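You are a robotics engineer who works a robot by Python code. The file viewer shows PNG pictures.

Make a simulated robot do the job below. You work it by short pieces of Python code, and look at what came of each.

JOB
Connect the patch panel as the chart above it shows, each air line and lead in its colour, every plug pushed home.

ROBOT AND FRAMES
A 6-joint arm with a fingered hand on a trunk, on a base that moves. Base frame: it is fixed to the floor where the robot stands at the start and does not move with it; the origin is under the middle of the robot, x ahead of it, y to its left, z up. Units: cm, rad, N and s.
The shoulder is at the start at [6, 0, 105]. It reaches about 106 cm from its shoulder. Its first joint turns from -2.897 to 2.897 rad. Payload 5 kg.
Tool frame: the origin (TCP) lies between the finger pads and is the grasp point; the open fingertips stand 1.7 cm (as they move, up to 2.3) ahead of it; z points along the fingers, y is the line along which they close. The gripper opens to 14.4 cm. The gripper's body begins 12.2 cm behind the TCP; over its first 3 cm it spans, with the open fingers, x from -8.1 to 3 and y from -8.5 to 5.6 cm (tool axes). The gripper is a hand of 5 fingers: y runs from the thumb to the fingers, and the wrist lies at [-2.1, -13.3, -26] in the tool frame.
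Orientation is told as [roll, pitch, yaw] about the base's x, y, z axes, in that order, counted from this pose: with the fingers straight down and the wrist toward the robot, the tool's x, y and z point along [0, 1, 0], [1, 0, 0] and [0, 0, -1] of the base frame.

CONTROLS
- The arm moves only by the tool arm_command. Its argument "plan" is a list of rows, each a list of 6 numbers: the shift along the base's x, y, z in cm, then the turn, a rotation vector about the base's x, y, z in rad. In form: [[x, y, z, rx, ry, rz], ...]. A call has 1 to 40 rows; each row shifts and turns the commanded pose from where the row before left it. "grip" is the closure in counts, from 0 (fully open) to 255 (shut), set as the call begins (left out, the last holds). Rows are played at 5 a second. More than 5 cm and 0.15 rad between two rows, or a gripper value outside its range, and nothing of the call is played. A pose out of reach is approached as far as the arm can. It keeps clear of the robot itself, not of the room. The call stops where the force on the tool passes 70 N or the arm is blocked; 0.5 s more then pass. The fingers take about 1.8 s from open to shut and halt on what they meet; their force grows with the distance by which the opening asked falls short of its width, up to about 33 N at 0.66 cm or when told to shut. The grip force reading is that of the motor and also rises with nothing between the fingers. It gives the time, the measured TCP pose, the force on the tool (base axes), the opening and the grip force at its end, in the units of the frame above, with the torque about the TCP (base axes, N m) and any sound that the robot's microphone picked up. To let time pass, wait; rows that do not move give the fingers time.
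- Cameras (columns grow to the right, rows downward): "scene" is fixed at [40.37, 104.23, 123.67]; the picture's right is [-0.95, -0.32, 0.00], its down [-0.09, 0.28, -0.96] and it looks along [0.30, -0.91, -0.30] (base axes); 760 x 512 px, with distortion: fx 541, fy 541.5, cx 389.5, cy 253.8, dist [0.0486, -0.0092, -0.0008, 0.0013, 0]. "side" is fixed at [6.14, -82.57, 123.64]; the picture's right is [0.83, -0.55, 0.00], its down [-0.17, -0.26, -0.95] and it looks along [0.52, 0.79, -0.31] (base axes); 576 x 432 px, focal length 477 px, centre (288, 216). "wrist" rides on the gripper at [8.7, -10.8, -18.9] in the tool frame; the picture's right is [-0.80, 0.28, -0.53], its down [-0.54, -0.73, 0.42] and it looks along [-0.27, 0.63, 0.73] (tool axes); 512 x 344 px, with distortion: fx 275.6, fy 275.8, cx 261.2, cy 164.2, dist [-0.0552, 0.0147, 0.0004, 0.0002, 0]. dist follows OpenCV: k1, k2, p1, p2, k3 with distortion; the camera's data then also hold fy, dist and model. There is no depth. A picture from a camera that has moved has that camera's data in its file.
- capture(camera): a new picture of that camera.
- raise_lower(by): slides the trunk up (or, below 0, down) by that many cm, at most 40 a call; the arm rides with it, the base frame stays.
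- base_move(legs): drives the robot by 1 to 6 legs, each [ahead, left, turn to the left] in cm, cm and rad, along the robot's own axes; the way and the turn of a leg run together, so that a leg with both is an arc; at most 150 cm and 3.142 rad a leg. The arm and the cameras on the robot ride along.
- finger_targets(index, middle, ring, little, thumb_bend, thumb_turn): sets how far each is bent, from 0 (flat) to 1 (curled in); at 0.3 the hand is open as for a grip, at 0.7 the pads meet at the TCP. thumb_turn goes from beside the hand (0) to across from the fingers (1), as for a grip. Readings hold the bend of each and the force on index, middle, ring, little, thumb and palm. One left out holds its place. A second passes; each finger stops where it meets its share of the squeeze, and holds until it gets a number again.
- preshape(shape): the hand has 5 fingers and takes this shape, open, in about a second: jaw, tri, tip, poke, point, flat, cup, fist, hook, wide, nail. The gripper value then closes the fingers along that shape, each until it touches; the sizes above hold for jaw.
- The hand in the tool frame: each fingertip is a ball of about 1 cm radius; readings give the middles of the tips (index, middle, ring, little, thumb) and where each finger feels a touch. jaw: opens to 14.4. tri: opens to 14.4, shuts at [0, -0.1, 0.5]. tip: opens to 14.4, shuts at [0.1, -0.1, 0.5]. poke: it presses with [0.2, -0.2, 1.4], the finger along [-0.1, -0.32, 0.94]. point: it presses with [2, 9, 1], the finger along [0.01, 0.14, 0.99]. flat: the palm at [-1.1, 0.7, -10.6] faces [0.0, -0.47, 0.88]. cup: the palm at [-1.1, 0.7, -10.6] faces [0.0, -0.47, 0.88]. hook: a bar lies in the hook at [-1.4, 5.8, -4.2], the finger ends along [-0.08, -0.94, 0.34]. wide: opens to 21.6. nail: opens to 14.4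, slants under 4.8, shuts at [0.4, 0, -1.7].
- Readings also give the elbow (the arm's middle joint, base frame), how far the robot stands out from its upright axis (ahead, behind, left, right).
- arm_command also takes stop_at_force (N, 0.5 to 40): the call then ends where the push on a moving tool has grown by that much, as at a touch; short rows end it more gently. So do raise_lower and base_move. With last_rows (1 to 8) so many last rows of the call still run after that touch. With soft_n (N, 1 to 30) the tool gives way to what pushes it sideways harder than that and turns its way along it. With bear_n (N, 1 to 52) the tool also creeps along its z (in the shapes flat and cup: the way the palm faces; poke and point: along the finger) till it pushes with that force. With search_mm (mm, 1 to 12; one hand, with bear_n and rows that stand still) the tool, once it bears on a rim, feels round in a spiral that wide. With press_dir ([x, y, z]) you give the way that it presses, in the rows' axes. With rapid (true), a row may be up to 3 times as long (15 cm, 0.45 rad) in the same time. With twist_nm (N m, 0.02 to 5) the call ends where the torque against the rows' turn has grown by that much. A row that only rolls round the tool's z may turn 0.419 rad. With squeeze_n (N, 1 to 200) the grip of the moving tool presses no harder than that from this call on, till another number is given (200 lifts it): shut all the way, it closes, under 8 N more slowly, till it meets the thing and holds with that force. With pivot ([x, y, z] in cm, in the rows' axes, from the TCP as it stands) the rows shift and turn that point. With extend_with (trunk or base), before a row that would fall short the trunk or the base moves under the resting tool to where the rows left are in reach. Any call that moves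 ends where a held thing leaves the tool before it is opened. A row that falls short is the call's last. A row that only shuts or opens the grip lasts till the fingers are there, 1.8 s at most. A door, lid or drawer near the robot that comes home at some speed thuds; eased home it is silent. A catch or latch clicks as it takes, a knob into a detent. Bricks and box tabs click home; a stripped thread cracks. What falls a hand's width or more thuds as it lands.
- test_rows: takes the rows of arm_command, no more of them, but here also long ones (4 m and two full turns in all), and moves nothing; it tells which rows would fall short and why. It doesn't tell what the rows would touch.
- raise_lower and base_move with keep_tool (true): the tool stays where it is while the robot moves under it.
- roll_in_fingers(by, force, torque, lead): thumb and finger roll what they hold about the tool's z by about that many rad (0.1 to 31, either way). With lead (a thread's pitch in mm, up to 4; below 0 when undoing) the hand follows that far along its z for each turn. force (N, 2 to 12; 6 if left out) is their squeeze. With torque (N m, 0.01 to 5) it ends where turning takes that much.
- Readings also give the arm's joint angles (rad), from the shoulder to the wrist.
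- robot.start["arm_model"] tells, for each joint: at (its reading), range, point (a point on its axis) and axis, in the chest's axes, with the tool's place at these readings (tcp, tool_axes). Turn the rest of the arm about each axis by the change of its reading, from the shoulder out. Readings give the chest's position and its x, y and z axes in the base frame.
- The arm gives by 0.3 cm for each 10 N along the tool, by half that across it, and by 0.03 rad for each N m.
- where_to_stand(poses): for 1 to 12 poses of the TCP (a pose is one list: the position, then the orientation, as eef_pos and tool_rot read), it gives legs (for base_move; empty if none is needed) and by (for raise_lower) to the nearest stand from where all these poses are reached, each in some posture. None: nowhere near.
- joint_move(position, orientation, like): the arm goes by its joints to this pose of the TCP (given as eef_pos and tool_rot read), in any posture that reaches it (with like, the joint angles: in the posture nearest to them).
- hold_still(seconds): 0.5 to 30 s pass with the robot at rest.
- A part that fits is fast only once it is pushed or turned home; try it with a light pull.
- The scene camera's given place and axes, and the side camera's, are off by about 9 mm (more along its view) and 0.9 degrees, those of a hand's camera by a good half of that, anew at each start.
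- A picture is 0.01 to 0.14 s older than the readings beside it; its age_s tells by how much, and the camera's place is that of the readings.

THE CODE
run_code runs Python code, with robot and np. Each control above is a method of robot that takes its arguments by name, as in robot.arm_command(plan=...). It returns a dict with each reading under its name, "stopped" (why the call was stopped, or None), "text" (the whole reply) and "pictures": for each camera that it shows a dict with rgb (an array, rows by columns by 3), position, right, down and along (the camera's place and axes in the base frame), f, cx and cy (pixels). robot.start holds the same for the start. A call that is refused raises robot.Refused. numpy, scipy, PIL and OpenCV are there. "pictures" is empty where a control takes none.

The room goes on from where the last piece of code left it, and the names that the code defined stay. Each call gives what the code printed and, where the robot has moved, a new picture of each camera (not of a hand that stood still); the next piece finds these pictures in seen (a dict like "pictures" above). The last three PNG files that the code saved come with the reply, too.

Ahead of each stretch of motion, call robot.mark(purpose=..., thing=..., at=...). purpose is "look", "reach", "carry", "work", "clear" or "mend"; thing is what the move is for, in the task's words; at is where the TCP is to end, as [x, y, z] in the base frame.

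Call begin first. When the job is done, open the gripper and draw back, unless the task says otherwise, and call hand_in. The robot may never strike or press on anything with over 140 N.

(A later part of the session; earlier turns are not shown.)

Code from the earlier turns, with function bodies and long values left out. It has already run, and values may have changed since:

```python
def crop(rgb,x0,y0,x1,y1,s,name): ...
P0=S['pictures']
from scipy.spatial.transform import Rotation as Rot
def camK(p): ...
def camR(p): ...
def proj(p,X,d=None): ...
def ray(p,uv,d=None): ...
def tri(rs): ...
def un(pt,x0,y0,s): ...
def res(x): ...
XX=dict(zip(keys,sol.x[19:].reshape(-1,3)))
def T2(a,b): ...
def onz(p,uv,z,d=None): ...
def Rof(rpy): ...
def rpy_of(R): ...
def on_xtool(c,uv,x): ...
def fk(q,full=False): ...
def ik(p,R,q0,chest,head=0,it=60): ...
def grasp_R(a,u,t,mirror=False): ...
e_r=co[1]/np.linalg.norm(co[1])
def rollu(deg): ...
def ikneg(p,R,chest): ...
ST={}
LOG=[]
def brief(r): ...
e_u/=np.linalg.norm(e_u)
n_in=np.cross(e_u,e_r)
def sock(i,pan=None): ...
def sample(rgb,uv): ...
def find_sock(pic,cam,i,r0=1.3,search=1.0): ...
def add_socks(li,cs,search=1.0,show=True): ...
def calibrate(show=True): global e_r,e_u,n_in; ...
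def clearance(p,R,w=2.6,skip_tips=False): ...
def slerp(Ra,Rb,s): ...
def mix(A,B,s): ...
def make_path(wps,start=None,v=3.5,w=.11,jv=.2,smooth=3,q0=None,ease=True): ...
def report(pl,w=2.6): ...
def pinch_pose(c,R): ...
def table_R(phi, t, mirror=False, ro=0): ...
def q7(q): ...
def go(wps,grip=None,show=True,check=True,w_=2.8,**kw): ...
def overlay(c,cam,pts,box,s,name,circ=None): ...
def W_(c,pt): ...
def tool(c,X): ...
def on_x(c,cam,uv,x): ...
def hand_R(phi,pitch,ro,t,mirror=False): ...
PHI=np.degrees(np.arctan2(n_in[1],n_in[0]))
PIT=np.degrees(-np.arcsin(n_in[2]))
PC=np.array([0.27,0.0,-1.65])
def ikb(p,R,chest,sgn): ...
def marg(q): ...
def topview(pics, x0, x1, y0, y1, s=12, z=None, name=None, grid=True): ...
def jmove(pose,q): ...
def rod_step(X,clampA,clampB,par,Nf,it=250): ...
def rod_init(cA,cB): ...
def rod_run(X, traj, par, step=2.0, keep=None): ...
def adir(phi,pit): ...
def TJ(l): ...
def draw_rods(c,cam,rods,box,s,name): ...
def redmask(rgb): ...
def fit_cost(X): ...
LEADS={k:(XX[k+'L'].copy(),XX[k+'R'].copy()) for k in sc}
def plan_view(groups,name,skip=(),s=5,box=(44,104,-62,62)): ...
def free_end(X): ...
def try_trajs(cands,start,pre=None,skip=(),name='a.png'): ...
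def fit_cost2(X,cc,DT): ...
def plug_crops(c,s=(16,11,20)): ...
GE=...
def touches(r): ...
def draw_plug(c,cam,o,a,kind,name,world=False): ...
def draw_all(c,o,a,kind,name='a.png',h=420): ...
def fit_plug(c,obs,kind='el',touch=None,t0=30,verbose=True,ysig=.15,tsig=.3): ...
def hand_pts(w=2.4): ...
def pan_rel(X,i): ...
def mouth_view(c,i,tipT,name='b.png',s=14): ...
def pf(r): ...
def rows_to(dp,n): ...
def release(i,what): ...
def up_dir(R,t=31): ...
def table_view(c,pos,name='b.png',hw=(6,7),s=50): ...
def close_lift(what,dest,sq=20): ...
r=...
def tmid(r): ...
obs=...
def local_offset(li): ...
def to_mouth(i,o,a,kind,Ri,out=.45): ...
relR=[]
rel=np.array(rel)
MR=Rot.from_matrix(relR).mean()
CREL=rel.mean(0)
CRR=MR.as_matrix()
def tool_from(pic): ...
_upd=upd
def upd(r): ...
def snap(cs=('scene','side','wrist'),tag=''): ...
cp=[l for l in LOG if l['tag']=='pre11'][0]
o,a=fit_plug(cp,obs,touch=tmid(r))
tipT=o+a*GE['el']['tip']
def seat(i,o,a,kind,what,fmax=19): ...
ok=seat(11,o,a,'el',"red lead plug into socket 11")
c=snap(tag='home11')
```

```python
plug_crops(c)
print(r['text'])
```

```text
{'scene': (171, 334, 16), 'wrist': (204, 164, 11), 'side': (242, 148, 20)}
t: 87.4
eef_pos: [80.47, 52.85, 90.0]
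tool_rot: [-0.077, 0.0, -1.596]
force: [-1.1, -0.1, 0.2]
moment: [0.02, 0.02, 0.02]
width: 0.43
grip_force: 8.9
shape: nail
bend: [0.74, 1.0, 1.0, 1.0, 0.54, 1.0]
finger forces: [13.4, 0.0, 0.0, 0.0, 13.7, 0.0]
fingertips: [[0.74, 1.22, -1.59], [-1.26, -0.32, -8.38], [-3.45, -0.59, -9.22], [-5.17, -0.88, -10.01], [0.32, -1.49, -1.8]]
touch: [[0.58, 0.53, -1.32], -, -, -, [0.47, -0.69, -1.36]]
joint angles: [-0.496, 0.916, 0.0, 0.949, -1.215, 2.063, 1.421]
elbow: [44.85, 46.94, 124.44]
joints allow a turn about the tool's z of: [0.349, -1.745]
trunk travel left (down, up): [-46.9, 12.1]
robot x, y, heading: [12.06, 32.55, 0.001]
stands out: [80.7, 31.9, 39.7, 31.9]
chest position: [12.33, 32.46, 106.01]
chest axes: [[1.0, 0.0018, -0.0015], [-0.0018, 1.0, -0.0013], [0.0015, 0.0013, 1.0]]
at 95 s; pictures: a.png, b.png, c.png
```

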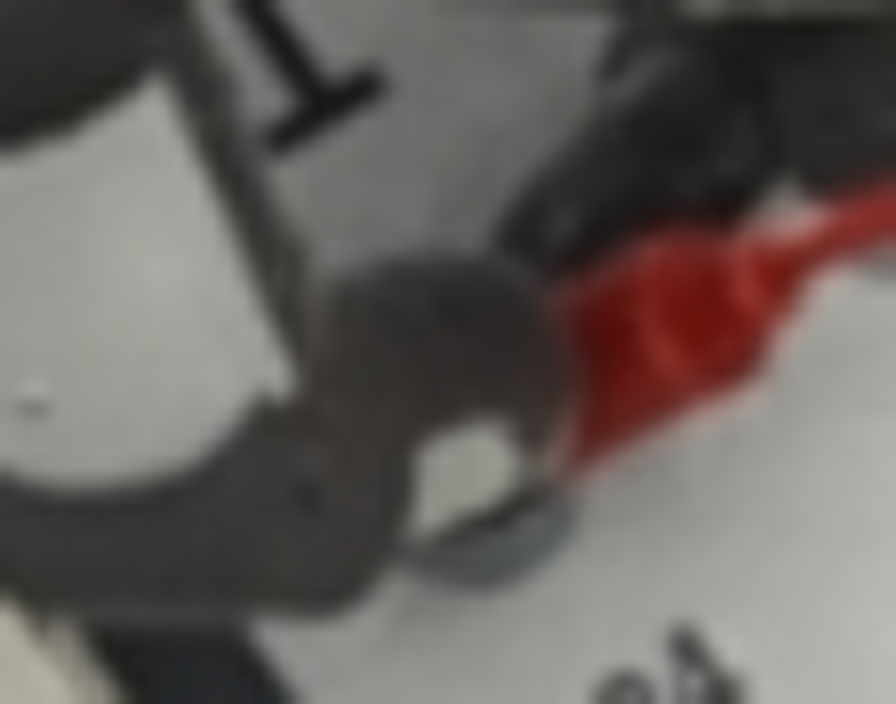

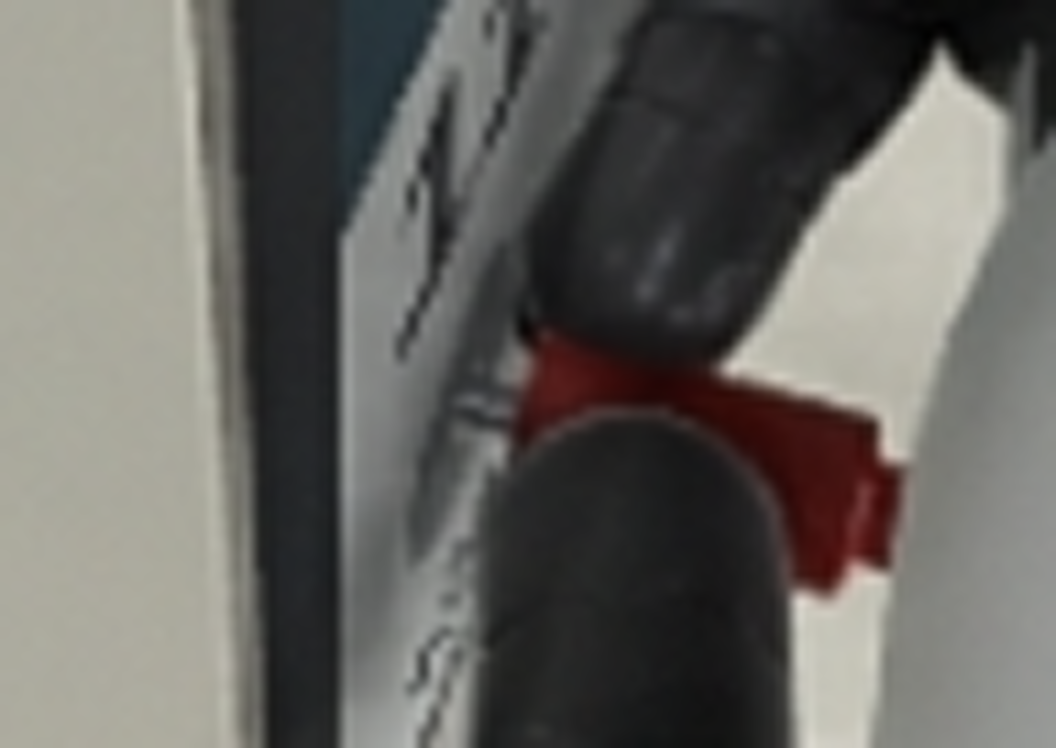

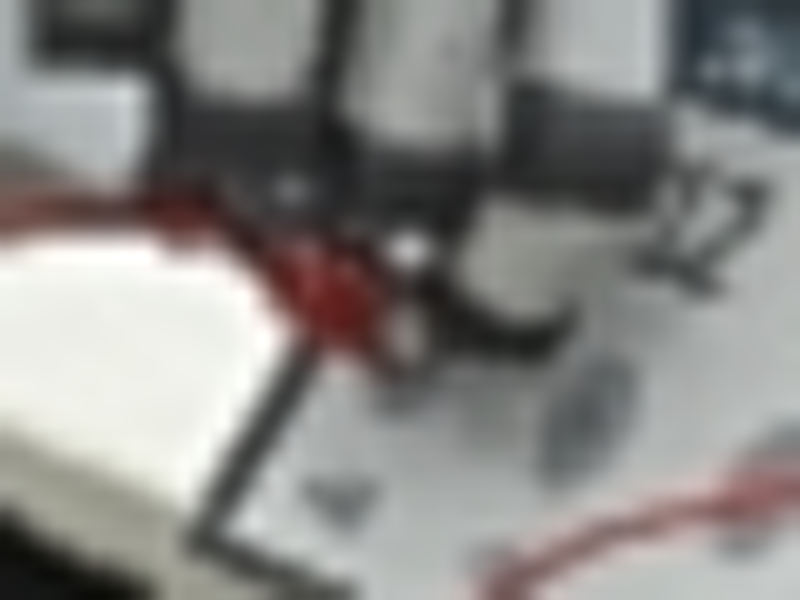

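```python
print(ST['r']['fingertips'],ST['r']['bend'],ST['r']['moment'])
robot.mark(purpose="mend",thing="red lead plug in socket 11",at=[float(x) for x in ST['p']-.7*n_in])
r=upd(robot.arm_command(plan=[[0]*6],grip=228));print(r['width'],r['fingertips'],r['finger forces'],pf(r))
c=snap(('wrist',),tag='regrip11');plug_crops2=lambda c:overlay(c,'wrist',[sock(11),sock(11)-n_in*1.3,sock(11)-n_in*2.6],(204,164,300,232),10,'b.png');plug_crops2(c)
print('pinch',pan_rel(W_(ST,[.3,-.1,-1.65]),11))
```

```text
[[0.61, 1.2, -1.54], [-1.26, -0.32, -8.38], [-3.45, -0.59, -9.22], [-5.25, -0.66, -10.03], [0.0, -1.4, -1.74]] [0.74, 1.0, 1.0, 1.0, 0.54, 1.0] [-0.03, 0.04, -0.04]
1.59 [[0.41, 1.83, -1.59], [-1.22, -0.58, -7.02], [-3.43, -1.01, -8.4], [-5.15, -1.06, -9.3], [0.32, -1.92, -1.81]] [0.0, 0.1, 0.0, 0.0, 0.0, 0.0] [-0.42  0.7   1.02]
pinch [0.01 0.54 1.15]
at 97 s; pictures: scene, wrist, side, b.png
```

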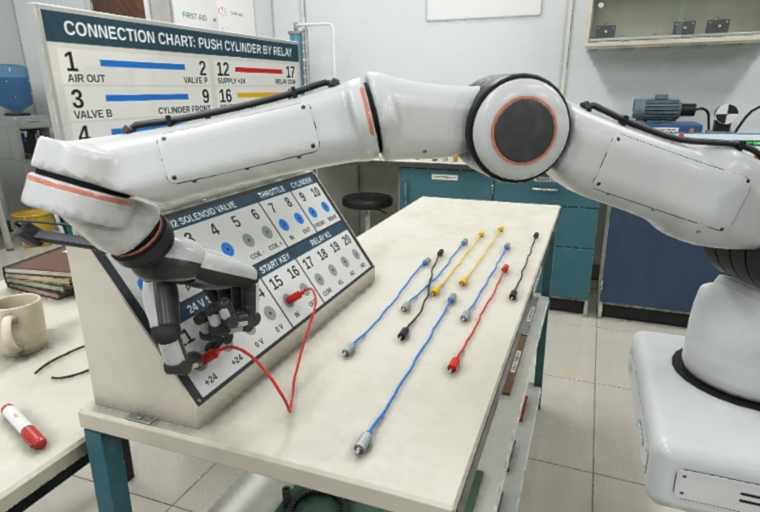

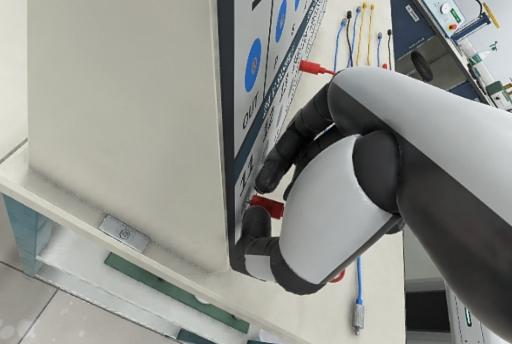

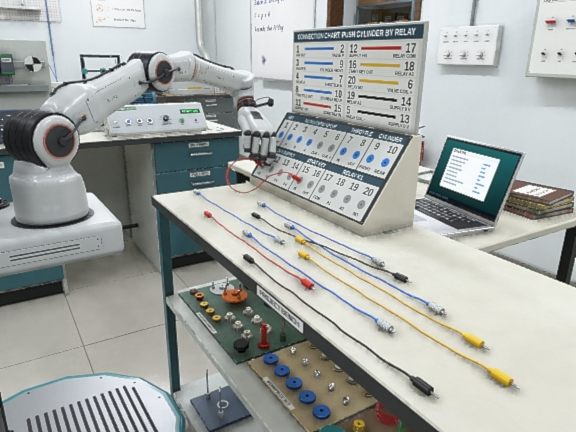

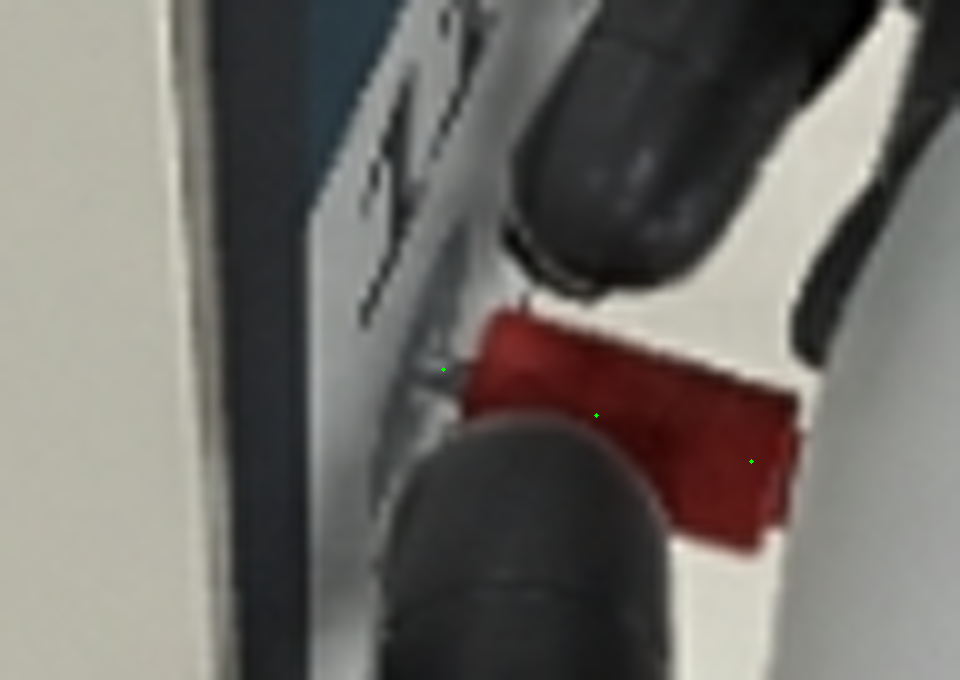

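```python
r=upd(robot.arm_command(plan=rows_to(-n_in*.9-e_u*.33,3)));print('pinch',pan_rel(W_(ST,[.3,-.1,-1.65]),11))
r=upd(robot.arm_command(plan=[[0]*6],grip=255,squeeze_n=200));brief(r);print(r['fingertips'],pf(r))
robot.mark(purpose="work",thing="red lead plug into socket 11",at=[float(x) for x in ST['p']+.5*n_in])
r=upd(robot.arm_command(plan=rows_to(n_in*.8,5)+[[0]*6]*2));brief(r);print(r['fingertips'],pf(r),'pinch',pan_rel(W_(ST,[.3,-.1,-1.65]),11))
c=snap(('wrist',),tag='regrip11');plug_crops2(c);
```

```text
pinch [-0.03  0.12  2.09]
t 99.6 p [83.06, 52.56, 88.42] rot [-0.084, 0.0, -1.595] F [-0.4, 0.2, 0.8] w 0.84 ff [26.9, 0.0, 0.1, 0.0, 27.7, 0.1] stop None
   > mean force: [0.13, 0.8, 0.12]
   > touch: [[0.43, 0.62, -1.74], -, -, -, [0.28, -0.73, -1.8]]
   > joints allow a turn about the tool's z of: [0.175, -1.745]
[[0.49, 1.32, -1.68], [-1.14, -0.4, -8.26], [-3.65, -0.79, -9.2], [-5.22, -0.82, -9.98], [0.29, -1.51, -1.93]] [-0.8   0.16 -0.02]
t 101.1 p [83.34, 52.72, 88.39] rot [-0.076, 0.0, -1.601] F [-17.2, -2.0, 6.5] w 0.85 ff [28.6, 0.1, 0.0, 0.0, 27.7, 0.0] stop None
   > mean force: [-16.38, -1.71, 6.77]
   > touch: [[0.38, 0.62, -1.68], -, -, -, [0.04, -0.7, -1.86]]
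   > joints allow a turn about the tool's z of: [0.175, -1.745]
[[0.49, 1.32, -1.68], [-1.22, -0.32, -8.33], [-3.52, -0.71, -9.25], [-5.22, -0.82, -9.98], [0.03, -1.54, -1.92]] [ 2.11 -3.83 17.26] pinch [0.03 0.26 1.7 ]
at 101 s; pictures: scene, wrist, side, b.png
```

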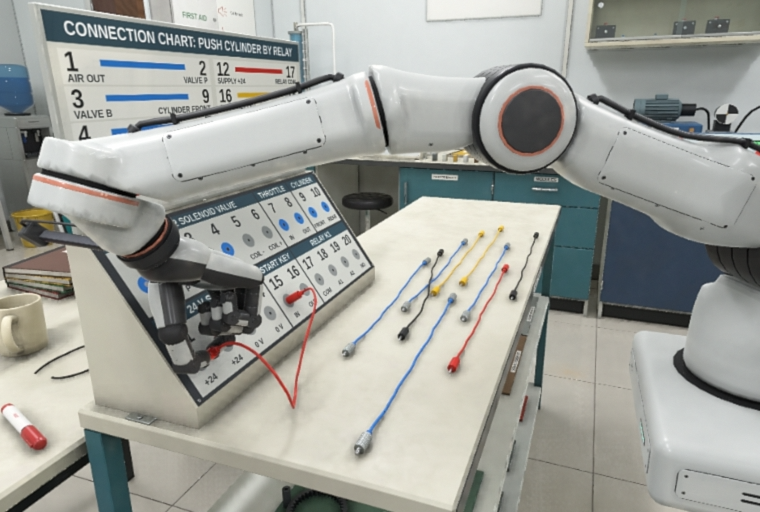

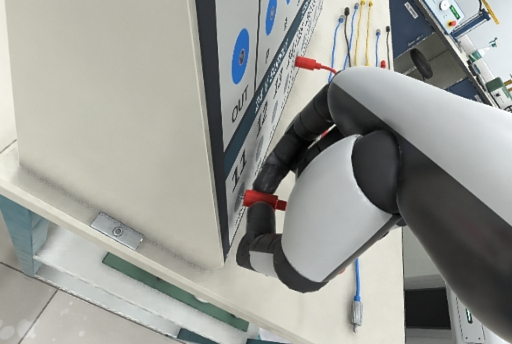

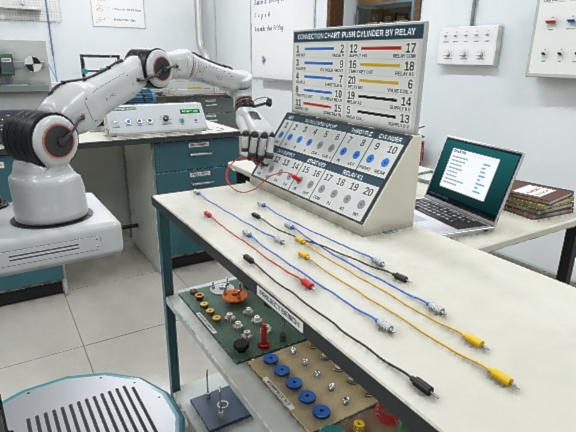

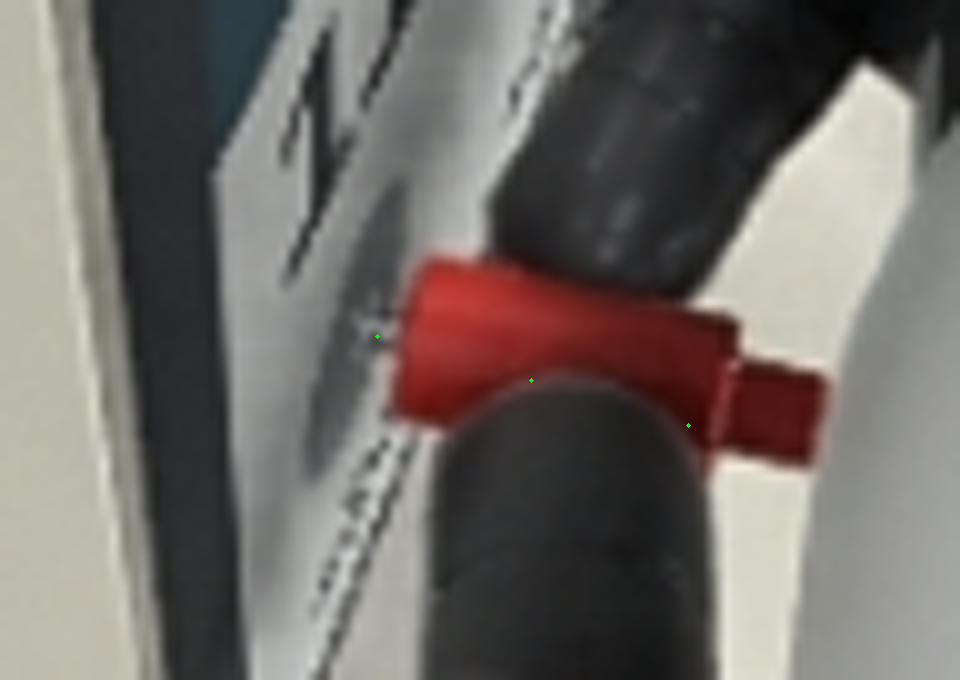

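```python
r=upd(robot.arm_command(plan=rows_to(-e_u*.28+n_in*.1,4)+[[0]*6]*2));brief(r);print(r['fingertips'],pf(r),'pinch',pan_rel(W_(ST,[.3,-.1,-1.65]),11))
c=snap(('wrist',),tag='regrip11');plug_crops2(c);
```

```text
t 102.6 p [83.41, 52.66, 88.27] rot [-0.074, -0.001, -1.599] F [-14.5, -1.6, 9.6] w 0.91 ff [30.8, 0.0, 0.0, 0.0, 29.9, 0.0] stop None
   > mean force: [-14.19, -1.82, 9.61]
   > touch: [[0.37, 0.57, -1.7], -, -, -, [0.03, -0.74, -1.76]]
   > joints allow a turn about the tool's z of: [0.175, -1.745]
[[0.49, 1.32, -1.68], [-1.22, -0.32, -8.33], [-3.52, -0.71, -9.25], [-5.22, -0.82, -9.98], [0.03, -1.54, -1.92]] [ 2.17 -0.24 17.1 ] pinch [0.05 0.14 1.81]
at 103 s; pictures: scene, wrist, side, b.png
```

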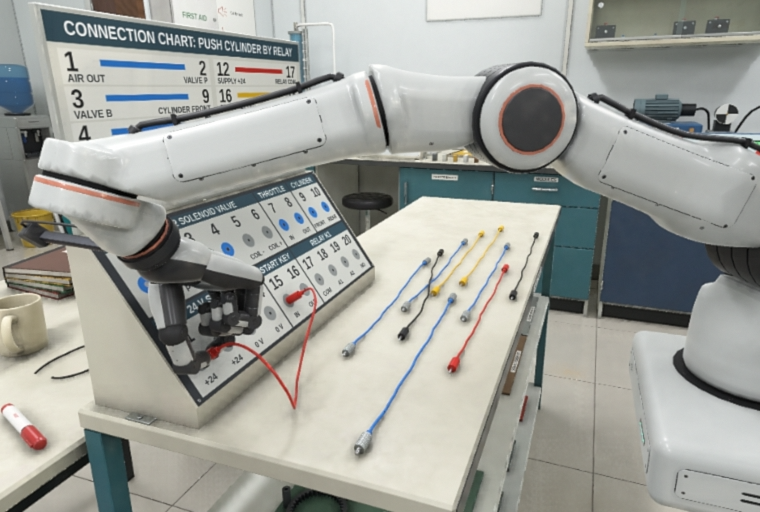

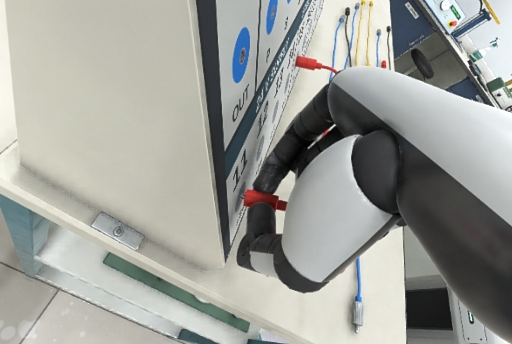

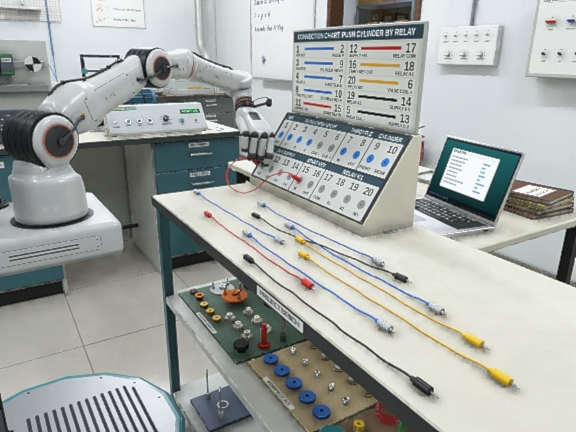

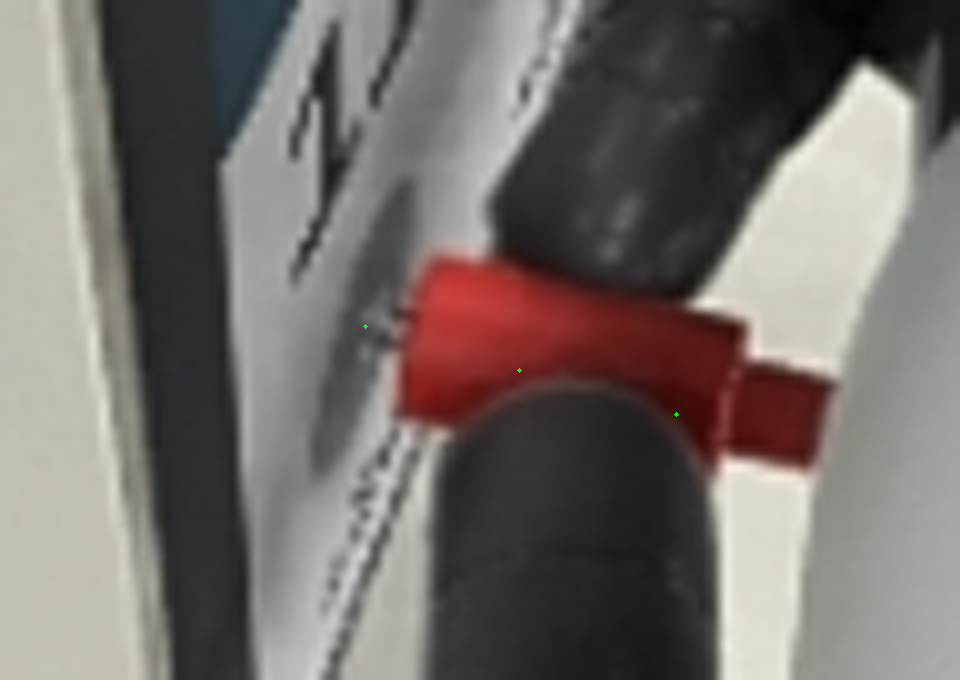

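```python
r=upd(robot.arm_command(plan=rows_to(-e_r*.25+n_in*.05,4)+[[0]*6]*2));brief(r);print(r['fingertips'],pf(r),'pinch',pan_rel(W_(ST,[.3,-.1,-1.65]),11),r['moment'])
c=snap(('wrist',),tag='regrip11');plug_crops2(c);
```

```text
t 103.9 p [83.66, 52.79, 88.07] rot [-0.076, 0.001, -1.602] F [-8.2, -4.8, 6.6] w 0.88 ff [32.7, 0.1, 0.0, 0.0, 27.9, 0.0] stop None
   > mean force: [-7.12, -4.65, 6.42]
   > touch: [[0.32, 0.72, -1.77], -, -, -, [0.04, -0.69, -1.82]]
   > joints allow a turn about the tool's z of: [0.175, -1.745]
   > heard: snap
[[0.49, 1.32, -1.68], [-1.22, -0.32, -8.33], [-3.52, -0.71, -9.25], [-5.22, -0.82, -9.98], [0.12, -1.49, -1.89]] [4.83 1.24 9.42] pinch [-0.05  0.07  1.37] [-0.02, -0.19, -0.12]
at 104 s; pictures: scene, wrist, side, b.png
```

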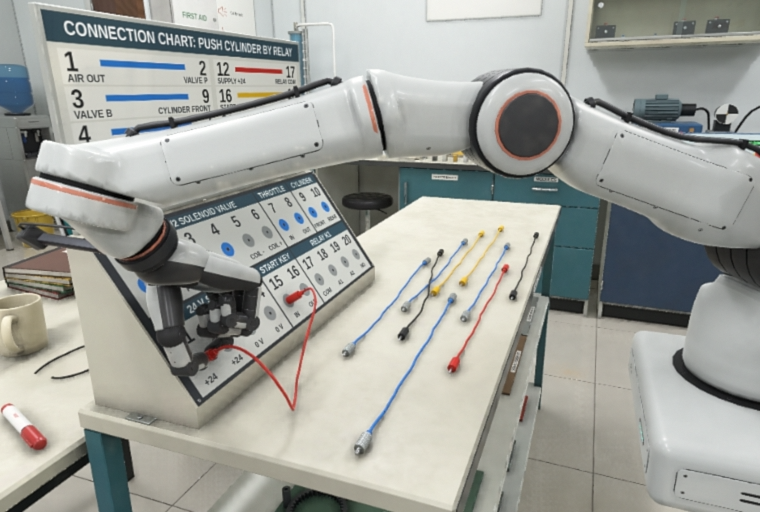

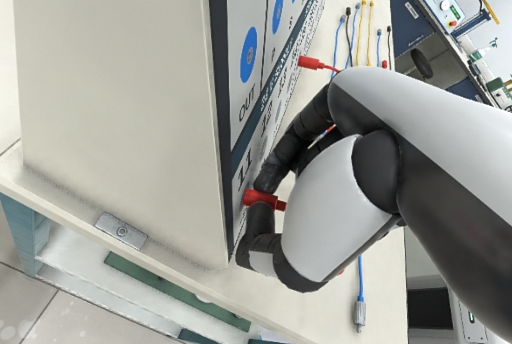

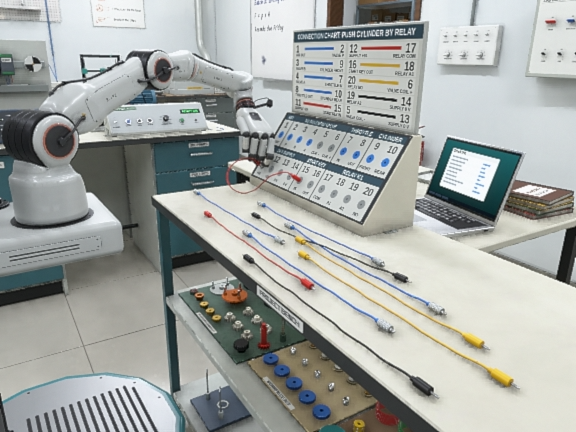

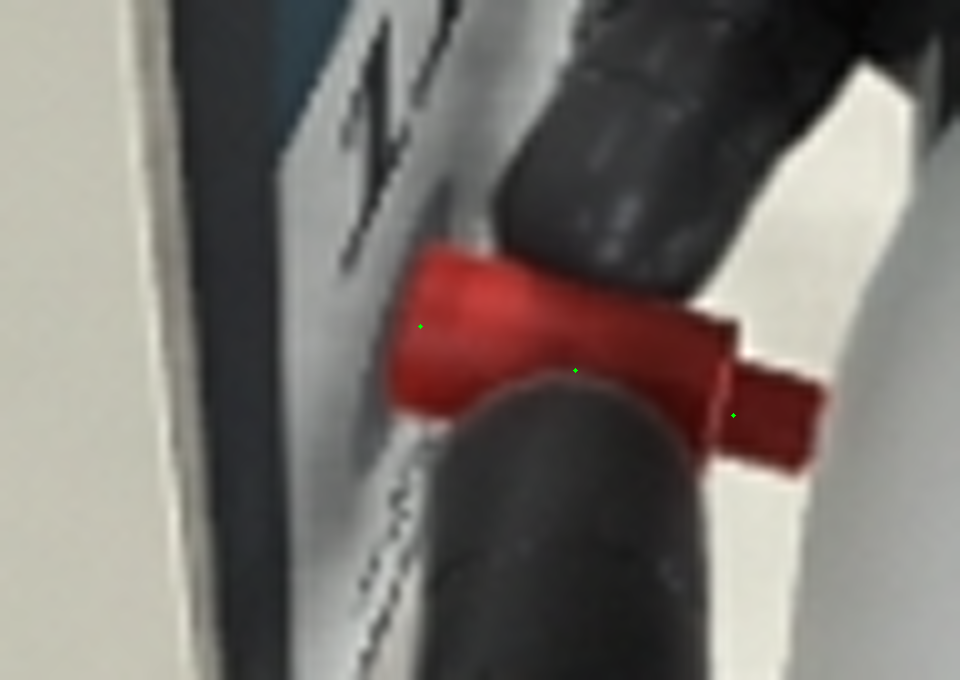

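```python
r=upd(robot.arm_command(plan=rows_to(-n_in*.48+e_r*.15,3)+[[0]*6]*2));brief(r);print(pf(r))
c=snap(tag='pull11');plug_crops2(c)
del LEADS['R1']
def ENDS(i):return [(sock(i)-6*n_in,PHI,PIT-8),(sock(i)-1.4*n_in,PHI,PIT)]
Lp,Rp=XX['R2L'],XX['R2R']
A=rod_init(Rp,Lp);B=rod_init(Lp,Rp)
print('R first');try_trajs([[(Rp,-90,0),(Rp+[1,3,12],-85,0),([62,5,110],-50,10),([74,18,104],-10,20)]+ENDS(17),[(Rp,-90,0),(Rp+[2,1,8],-85,0),([68,-6,98],-45,10),([76,12,98],-10,20)]+ENDS(17)],A,skip=('R2',),name='a.png')
print('L first');try_trajs([[(Lp,90,0),(Lp+[0,-6,16],90,0),([60,5,120],80,5),([74,-10,128],60,10),([88,-10,126],50,10),([86,6,110],35,20),([80,18,98],10,25)]+ENDS(17),[(Lp,90,0),(Lp+[0,0,10],90,0),([55,55,96],70,0),([66,58,100],30,10)]+ENDS(12)],B,skip=('R2',),name='c.png')
```

```text
t 105.0 p [83.52, 52.65, 88.03] rot [-0.083, -0.001, -1.598] F [5.4, -1.4, 0.0] w 0.88 ff [30.7, 0.0, 0.1, 0.0, 29.3, 0.0] stop None
   > mean force: [3.92, -0.82, 0.14]
   > touch: [[0.43, 0.57, -1.64], -, -, -, [0.12, -0.64, -1.76]]
   > joints allow a turn about the tool's z of: [0.175, -1.745]
[ 0.72  2.37 -3.15]
R first
[55.71 32.61 82.7  81.25] [55.72 32.54 82.74 82.86] [55.75 32.98 82.69 73.65] 
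[55.74 32.13 82.7  74.09] [55.83 32.07 82.74 75.07] [55.63 32.59 82.69 72.73] 
L first
[ 72.91 -15.56  82.71 -95.89] [  73.08  -15.88   82.74 -105.79] [ 73.68 -15.94  82.69 -71.95] 
[ 54.8   18.7   82.7  -95.79] [ 54.82  18.57  82.74 -94.98] [ 54.56  18.61  82.69 -99.08]
at 105 s; pictures: scene, wrist, side, b.png, a.png, c.png
```

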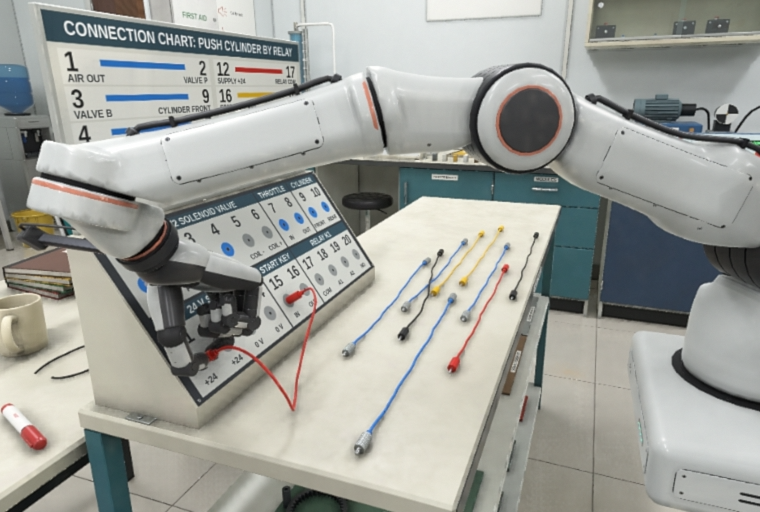

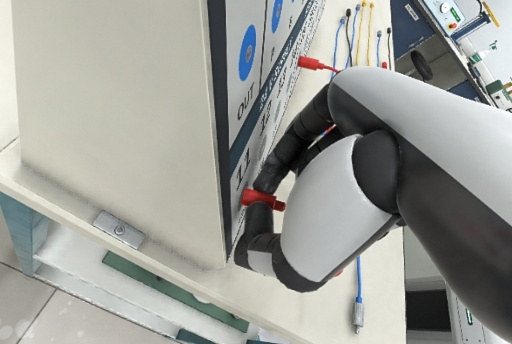

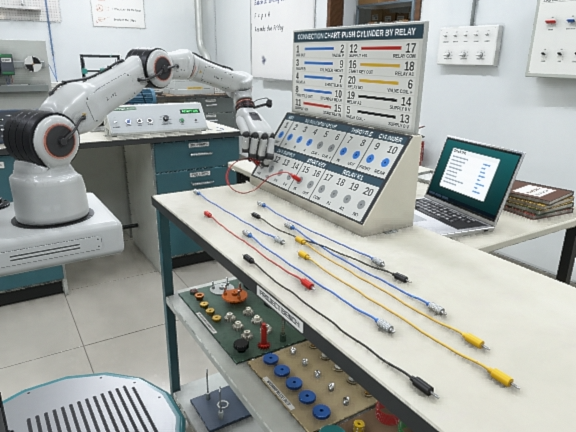

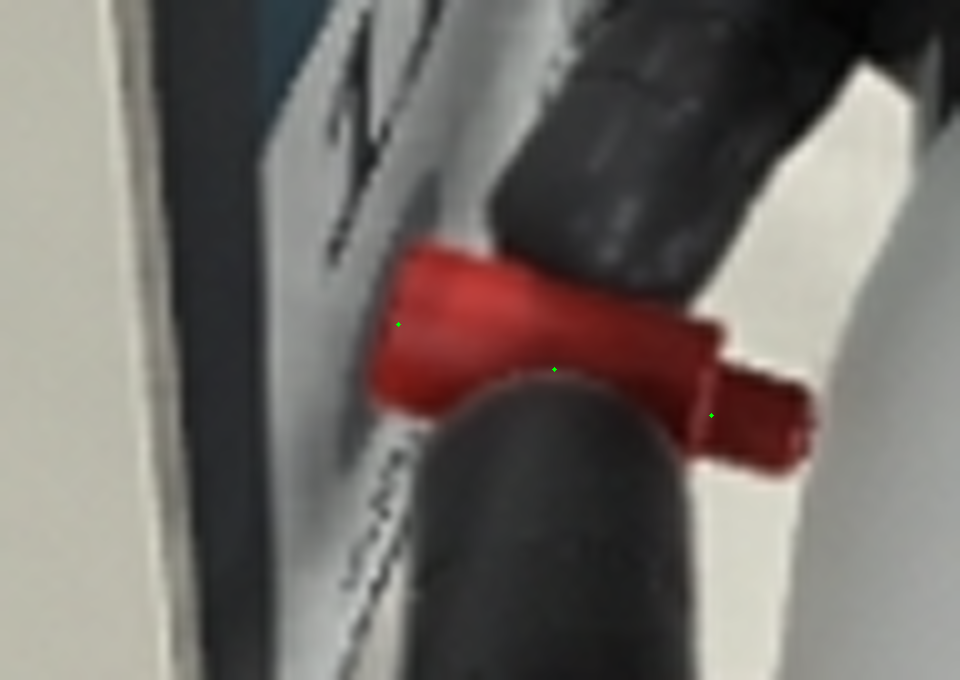

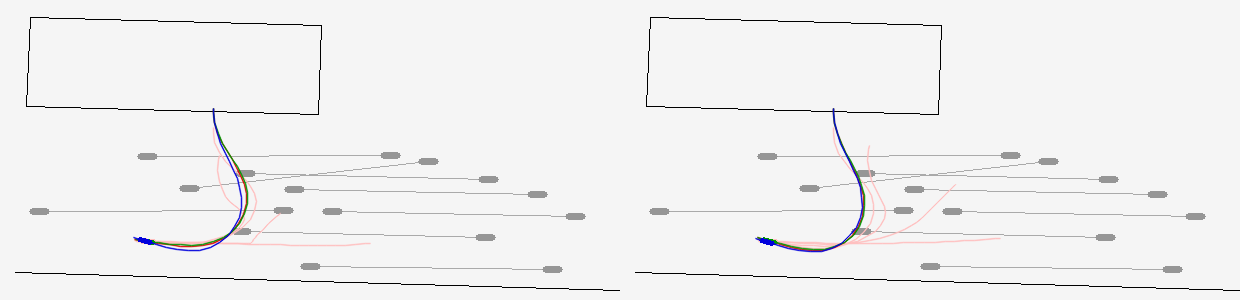

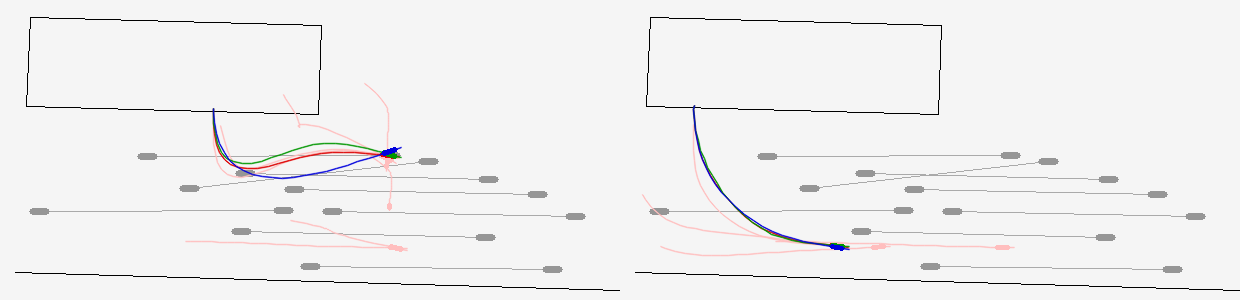

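```python
Lp,Rp=XX['K1L'],XX['K1R']
A=rod_init(Rp,Lp);B=rod_init(Lp,Rp)
try_trajs([[(Rp,-83,0),(Rp+[1,3,12],-80,0),([80,-8,108],-45,10),([80,6,102],-15,20)]+ENDS(19),[(Rp,-83,0),(Rp+[2,1,6],-80,0),([80,-12,93],-45,10),([79,4,95],-15,20)]+ENDS(19)],A,skip=('K1',),name='a.png')
try_trajs([[(Lp,90,0),(Lp+[0,-2,12],90,0),([76,12,102],50,10)]+ENDS(19),[(Lp,90,0),(Lp+[0,0,10],90,0),([72,34,98],50,10)]+ENDS(14)],B,skip=('K1',),name='c.png')
topview([(P0['wrist'],'wrist'),(P0['side'],'side')],66,78,-31,-15,s=35,name='b.png');print(XX['K1R'],XX['K1L'])
```

```text
[ 66.14  24.7   82.71 101.59] [ 66.11  24.67  82.74 103.48] [66.86 24.95 82.69 61.04] 
[66.11 26.31 82.71 98.1 ] [ 66.01  25.55  82.74 102.53] [66.65 28.12 82.69 54.44] 
[ 71.64 -23.24  82.71 -82.05] [ 71.6  -23.27  82.74 -84.13] [ 71.86 -23.39  82.69 -69.81] 
[ 69.95  -3.79  82.7  -89.51] [ 69.9   -4.    82.74 -89.8 ] [ 69.92  -3.19  82.69 -88.18] 
[ 71.6  -23.63  82.72] [66.23 24.25 82.72]
at 105 s; pictures: a.png, c.png, b.png
```

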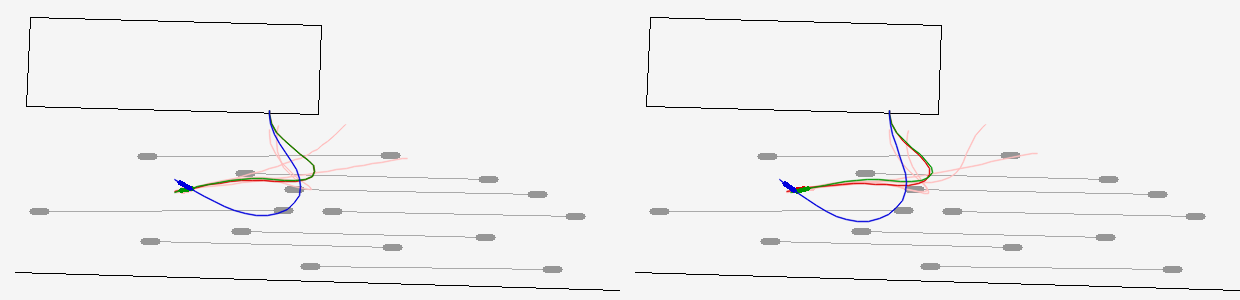

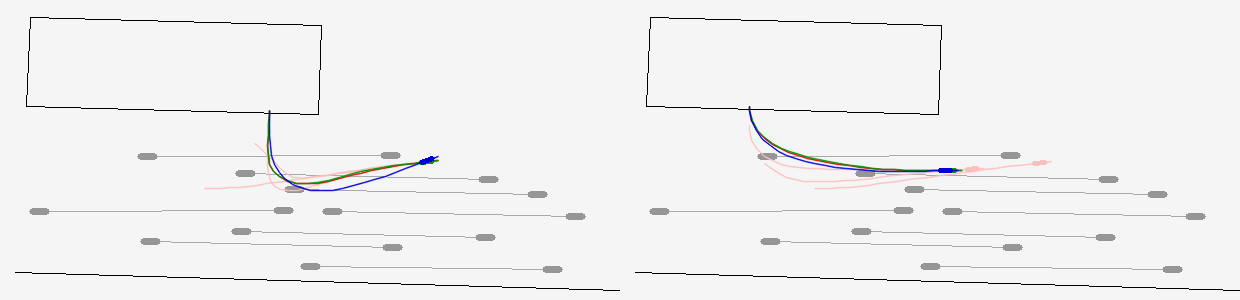

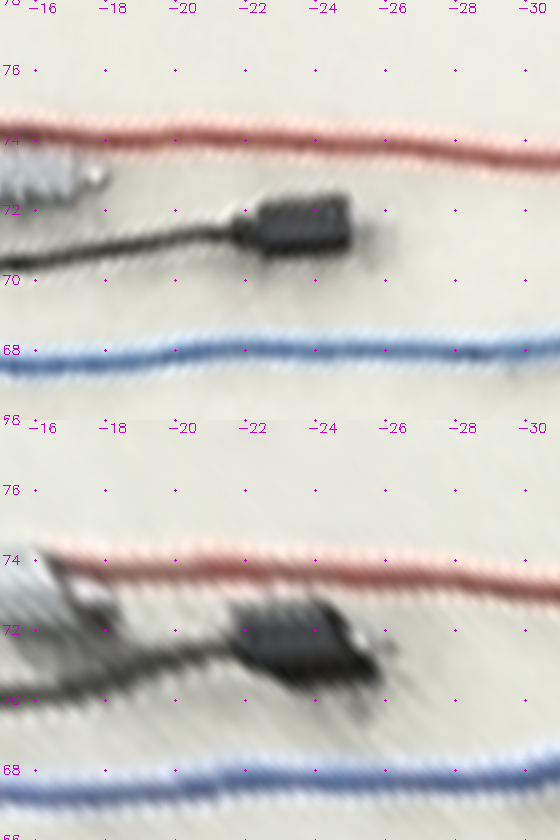

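```python
def retreat_wps(t=31,up=2.2):
    pc=W_(ST,PC);u=up_dir(ST['R'],t)
    return [pinch_pose(pc+up*u-.7*n_in,ST['R']),pinch_pose(pc+(up+2.5)*u-5*n_in,ST['R'])]
release(11,"red lead plug in socket 11")
r=go(retreat_wps()+[pinch_pose([76,42,101],hand_R(-15,25,0,30))],w_=2,v=3,show=False);print(r['stopped'])
robot.mark(purpose="reach",thing="black lead, right plug",at=[71.6,-24,81.6])
r=upd(robot.base_move(legs=[[0,-18,0]]));print(ST['chest'])
tgt=np.array([71.6,-23.35,82.73]);Rg=table_R(-86,27)
r=go([pinch_pose([73,-5,97],hand_R(-60,10,0,28)),pinch_pose(tgt+[0,1,7],Rg),pinch_pose(tgt+[0,0,1.6],Rg)],w_=2,v=3.5,grip=220)
c=snap(tag='preK1R');table_view(c,tgt);
```

```text
open 2.15 [0.1, 0.0, 0.0, 0.0, 0.0, 0.1] [-0.9, 0.1, 0.1]
None
[ 12.25  13.99 105.96]
rows 17 ikerr 0.0000 clear(table,panel,chart) [1.33 4.54 7.91] 
 qmin [-0.39  0.51  1.07 -1.26  1.92  1.69] qmax [ 0.34  1.01  1.48 -1.19  1.98  2.43] end [ 0.34  1.01  1.07 -1.23  1.92  2.43]
test: every row is in reach
fingertips at the last pose, as now bent (base frame): [[69.5, -23.4, 84.3], [71.9, -19.4, 88.1], [72.1, -16.8, 88.1], [72.2, -15.0, 88.2], [73.8, -22.9, 84.5]]
t 114.8 p [71.78, -23.53, 82.71] rot [0.473, -0.004, -3.073] F [0.2, 0.0, -0.2] w 2.05 ff [0.1, 0.1, 0.0, 0.0, 0.1, 0.0] stop None
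   > joints allow a turn about the tool's z of: [0.873, -2.793]
   miss [ 0.12  0.27 -0.05] [0.   0.21 0.05] q [ 0.34  1.    1.08 -1.23  1.93  2.43]
at 115 s; pictures: scene, wrist, side, b.png
```

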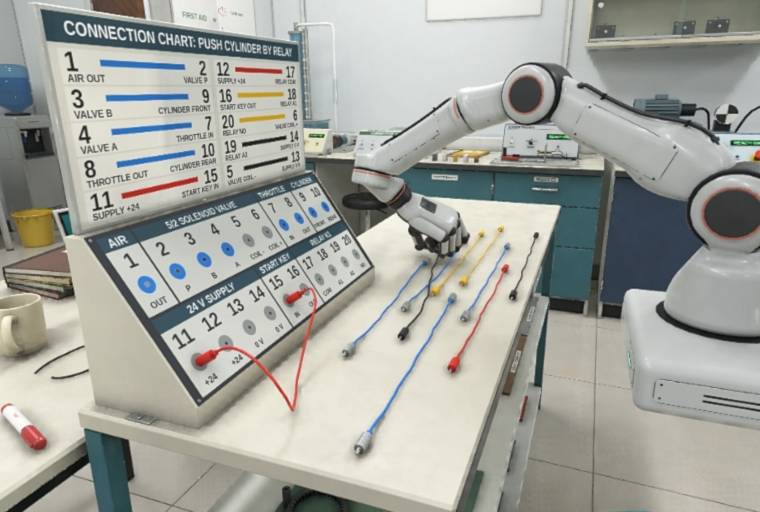

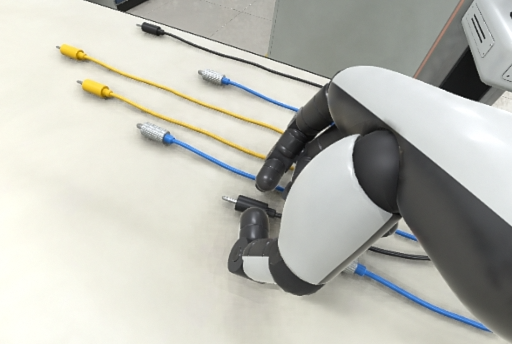

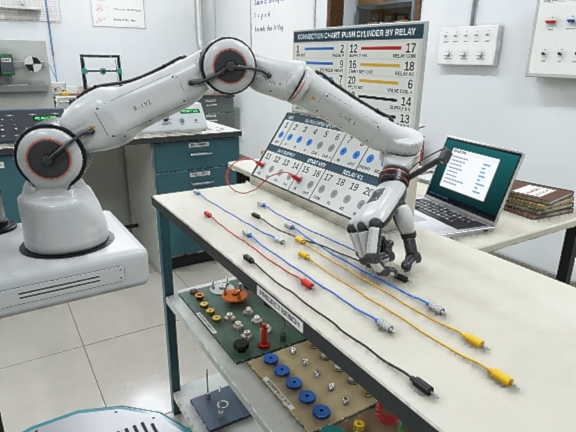

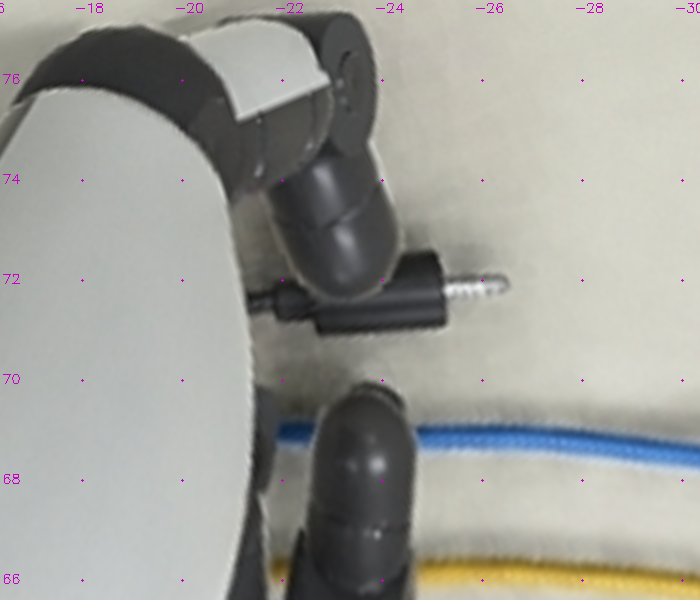

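```python
def descend(ctr,phi,t,ro=0,back=.5,side=0,grip=224,via=None):
    R=table_R(phi,t,ro=ro);a=adir(phi,0);p=np.array([ctr[0],ctr[1],83.32])-back*a-side*R[:,1]*[1,1,0]
    wps=[pinch_pose(p+[0,0,.7]+(0 if via is None else np.array(via)),R),pinch_pose(p,R)]
    r=go(wps,grip=grip,v=.45,w=.035,w_=1.7,smooth=1,show=False,check=False)
    print('down',W_(ST,PC)-p,r['force'],r['finger forces'],r['stopped'])
    r=upd(robot.arm_command(plan=[[0]*6]*3,bear_n=3,press_dir=[0,0,-1]));print('bear',W_(ST,PC),r['force'],r['finger forces'],r.get('touch'))
    return r
r=descend([71.7,-23.95],-85,27,side=.1,grip=225)
c=snap(('wrist',),tag='touchK1R');table_view(c,tgt,hw=(4,5));
```

```text
down [-0.03  0.02 -0.05] [0.5, 0.8, 0.4] [0.1, 0.0, 0.1, 0.0, 0.0, 0.0] None
bear [ 71.69 -23.43  83.06] [-0.6, -1.4, 2.3] [1.1, 0.1, 0.0, 0.1, 0.6, 0.1] [[-0.25, 1.17, -0.66], None, None, None, [-0.25, -1.41, -0.7]]
at 117 s; pictures: scene, wrist, side, b.png
```

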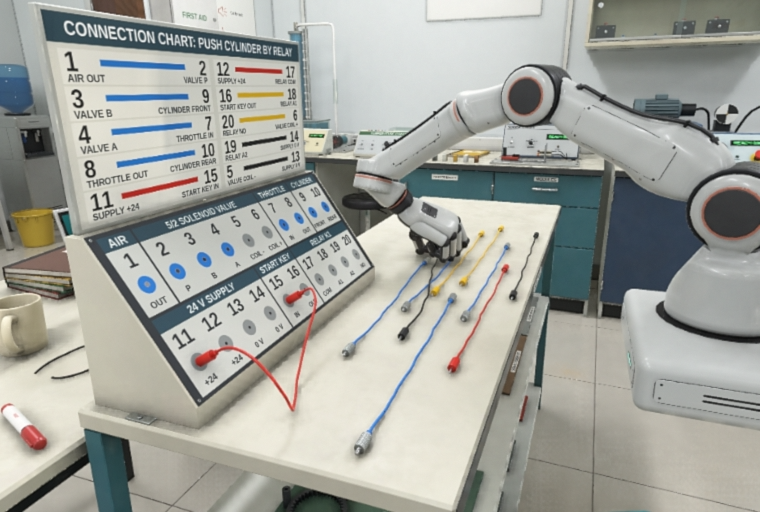

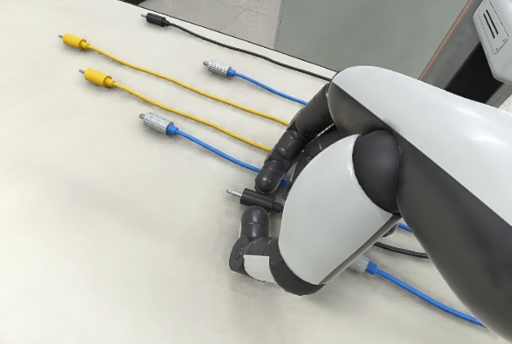

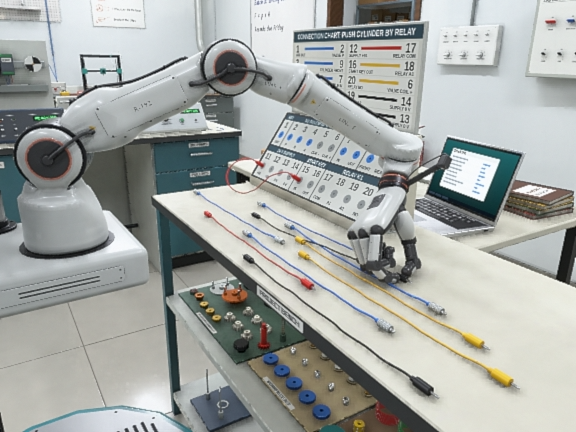

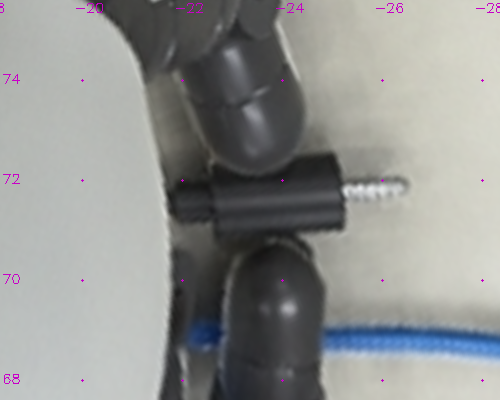

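```python
ok=close_lift("black lead plug to socket 19",sock(19));assert ok
r=go([pinch_pose([72.6,-20.5,95],hand_R(-80,0,0,28)),pinch_pose([79,-8,107],hand_R(-45,12,0,29)),pinch_pose([78,6,101],hand_R(-12,26,0,30)),pinch_pose(sock(19)-5.0*n_in,hand_R(PHI,PIT,0,30))],v=3.2,w_=1)
c=snap(tag='pre19');add_socks(len(LOG)-1,['wrist']);plug_crops(c)
```

```text
shut 0.89 [2.9, 0.1, 0.1, 0.0, 3.9, 0.1] [[0.29, 0.58, -1.35], None, None, None, [0.11, -0.96, -1.37]] [ 71.68 -23.46  83.01]
lift 0.71 [6.1, 0.1, 0.0, 0.1, 6.5, 0.1] [[0.24, 0.63, -1.26], None, None, None, [0.2, -0.68, -1.53]] None
rows 19 ikerr 0.0001 clear(table,panel,chart) [2.02 3.86 4.36] 
 qmin [-0.12  0.48  1.09 -1.32  1.59  1.46] qmax [ 0.34  0.99  1.47 -1.12  2.    2.42] end [-0.12  0.64  1.42 -1.12  1.59  1.46]
test: every row is in reach
fingertips at the last pose, as now bent (base frame): [[80.2, 6.8, 91.6], [79.1, 8.4, 98.4], [76.9, 8.8, 99.6], [75.3, 9.0, 100.5], [80.1, 9.6, 91.8]]
t 124.0 p [79.67, 8.18, 90.11] rot [-0.082, 0.003, -1.604] F [0.5, 0.1, -1.1] w 0.56 ff [8.0, 0.0, 0.0, 0.0, 8.1, 0.0] stop None
   > touch: [[0.29, 0.69, -1.27], -, -, -, [0.24, -0.7, -1.37]]
   > joints allow a turn about the tool's z of: [1.047, -1.222]
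   miss [-0.03 -0.04  0.11] [ 0.12 -0.39 -0.48] q [-0.11  0.63  1.43 -1.11  1.58  1.46]
34 wrist 8:(0.09,-0.05,r1.28) 9:(0.12,-0.06,r1.27) 18:(0.08,-0.03,r1.26) 19:(0.10,-0.06,r1.27) 20:(0.13,-0.07,r1.26)
{'scene': (332, 230, 16), 'wrist': (204, 164, 11), 'side': (315, 176, 20)}
at 124 s; pictures: scene, wrist, side, a.png, b.png, c.png
```

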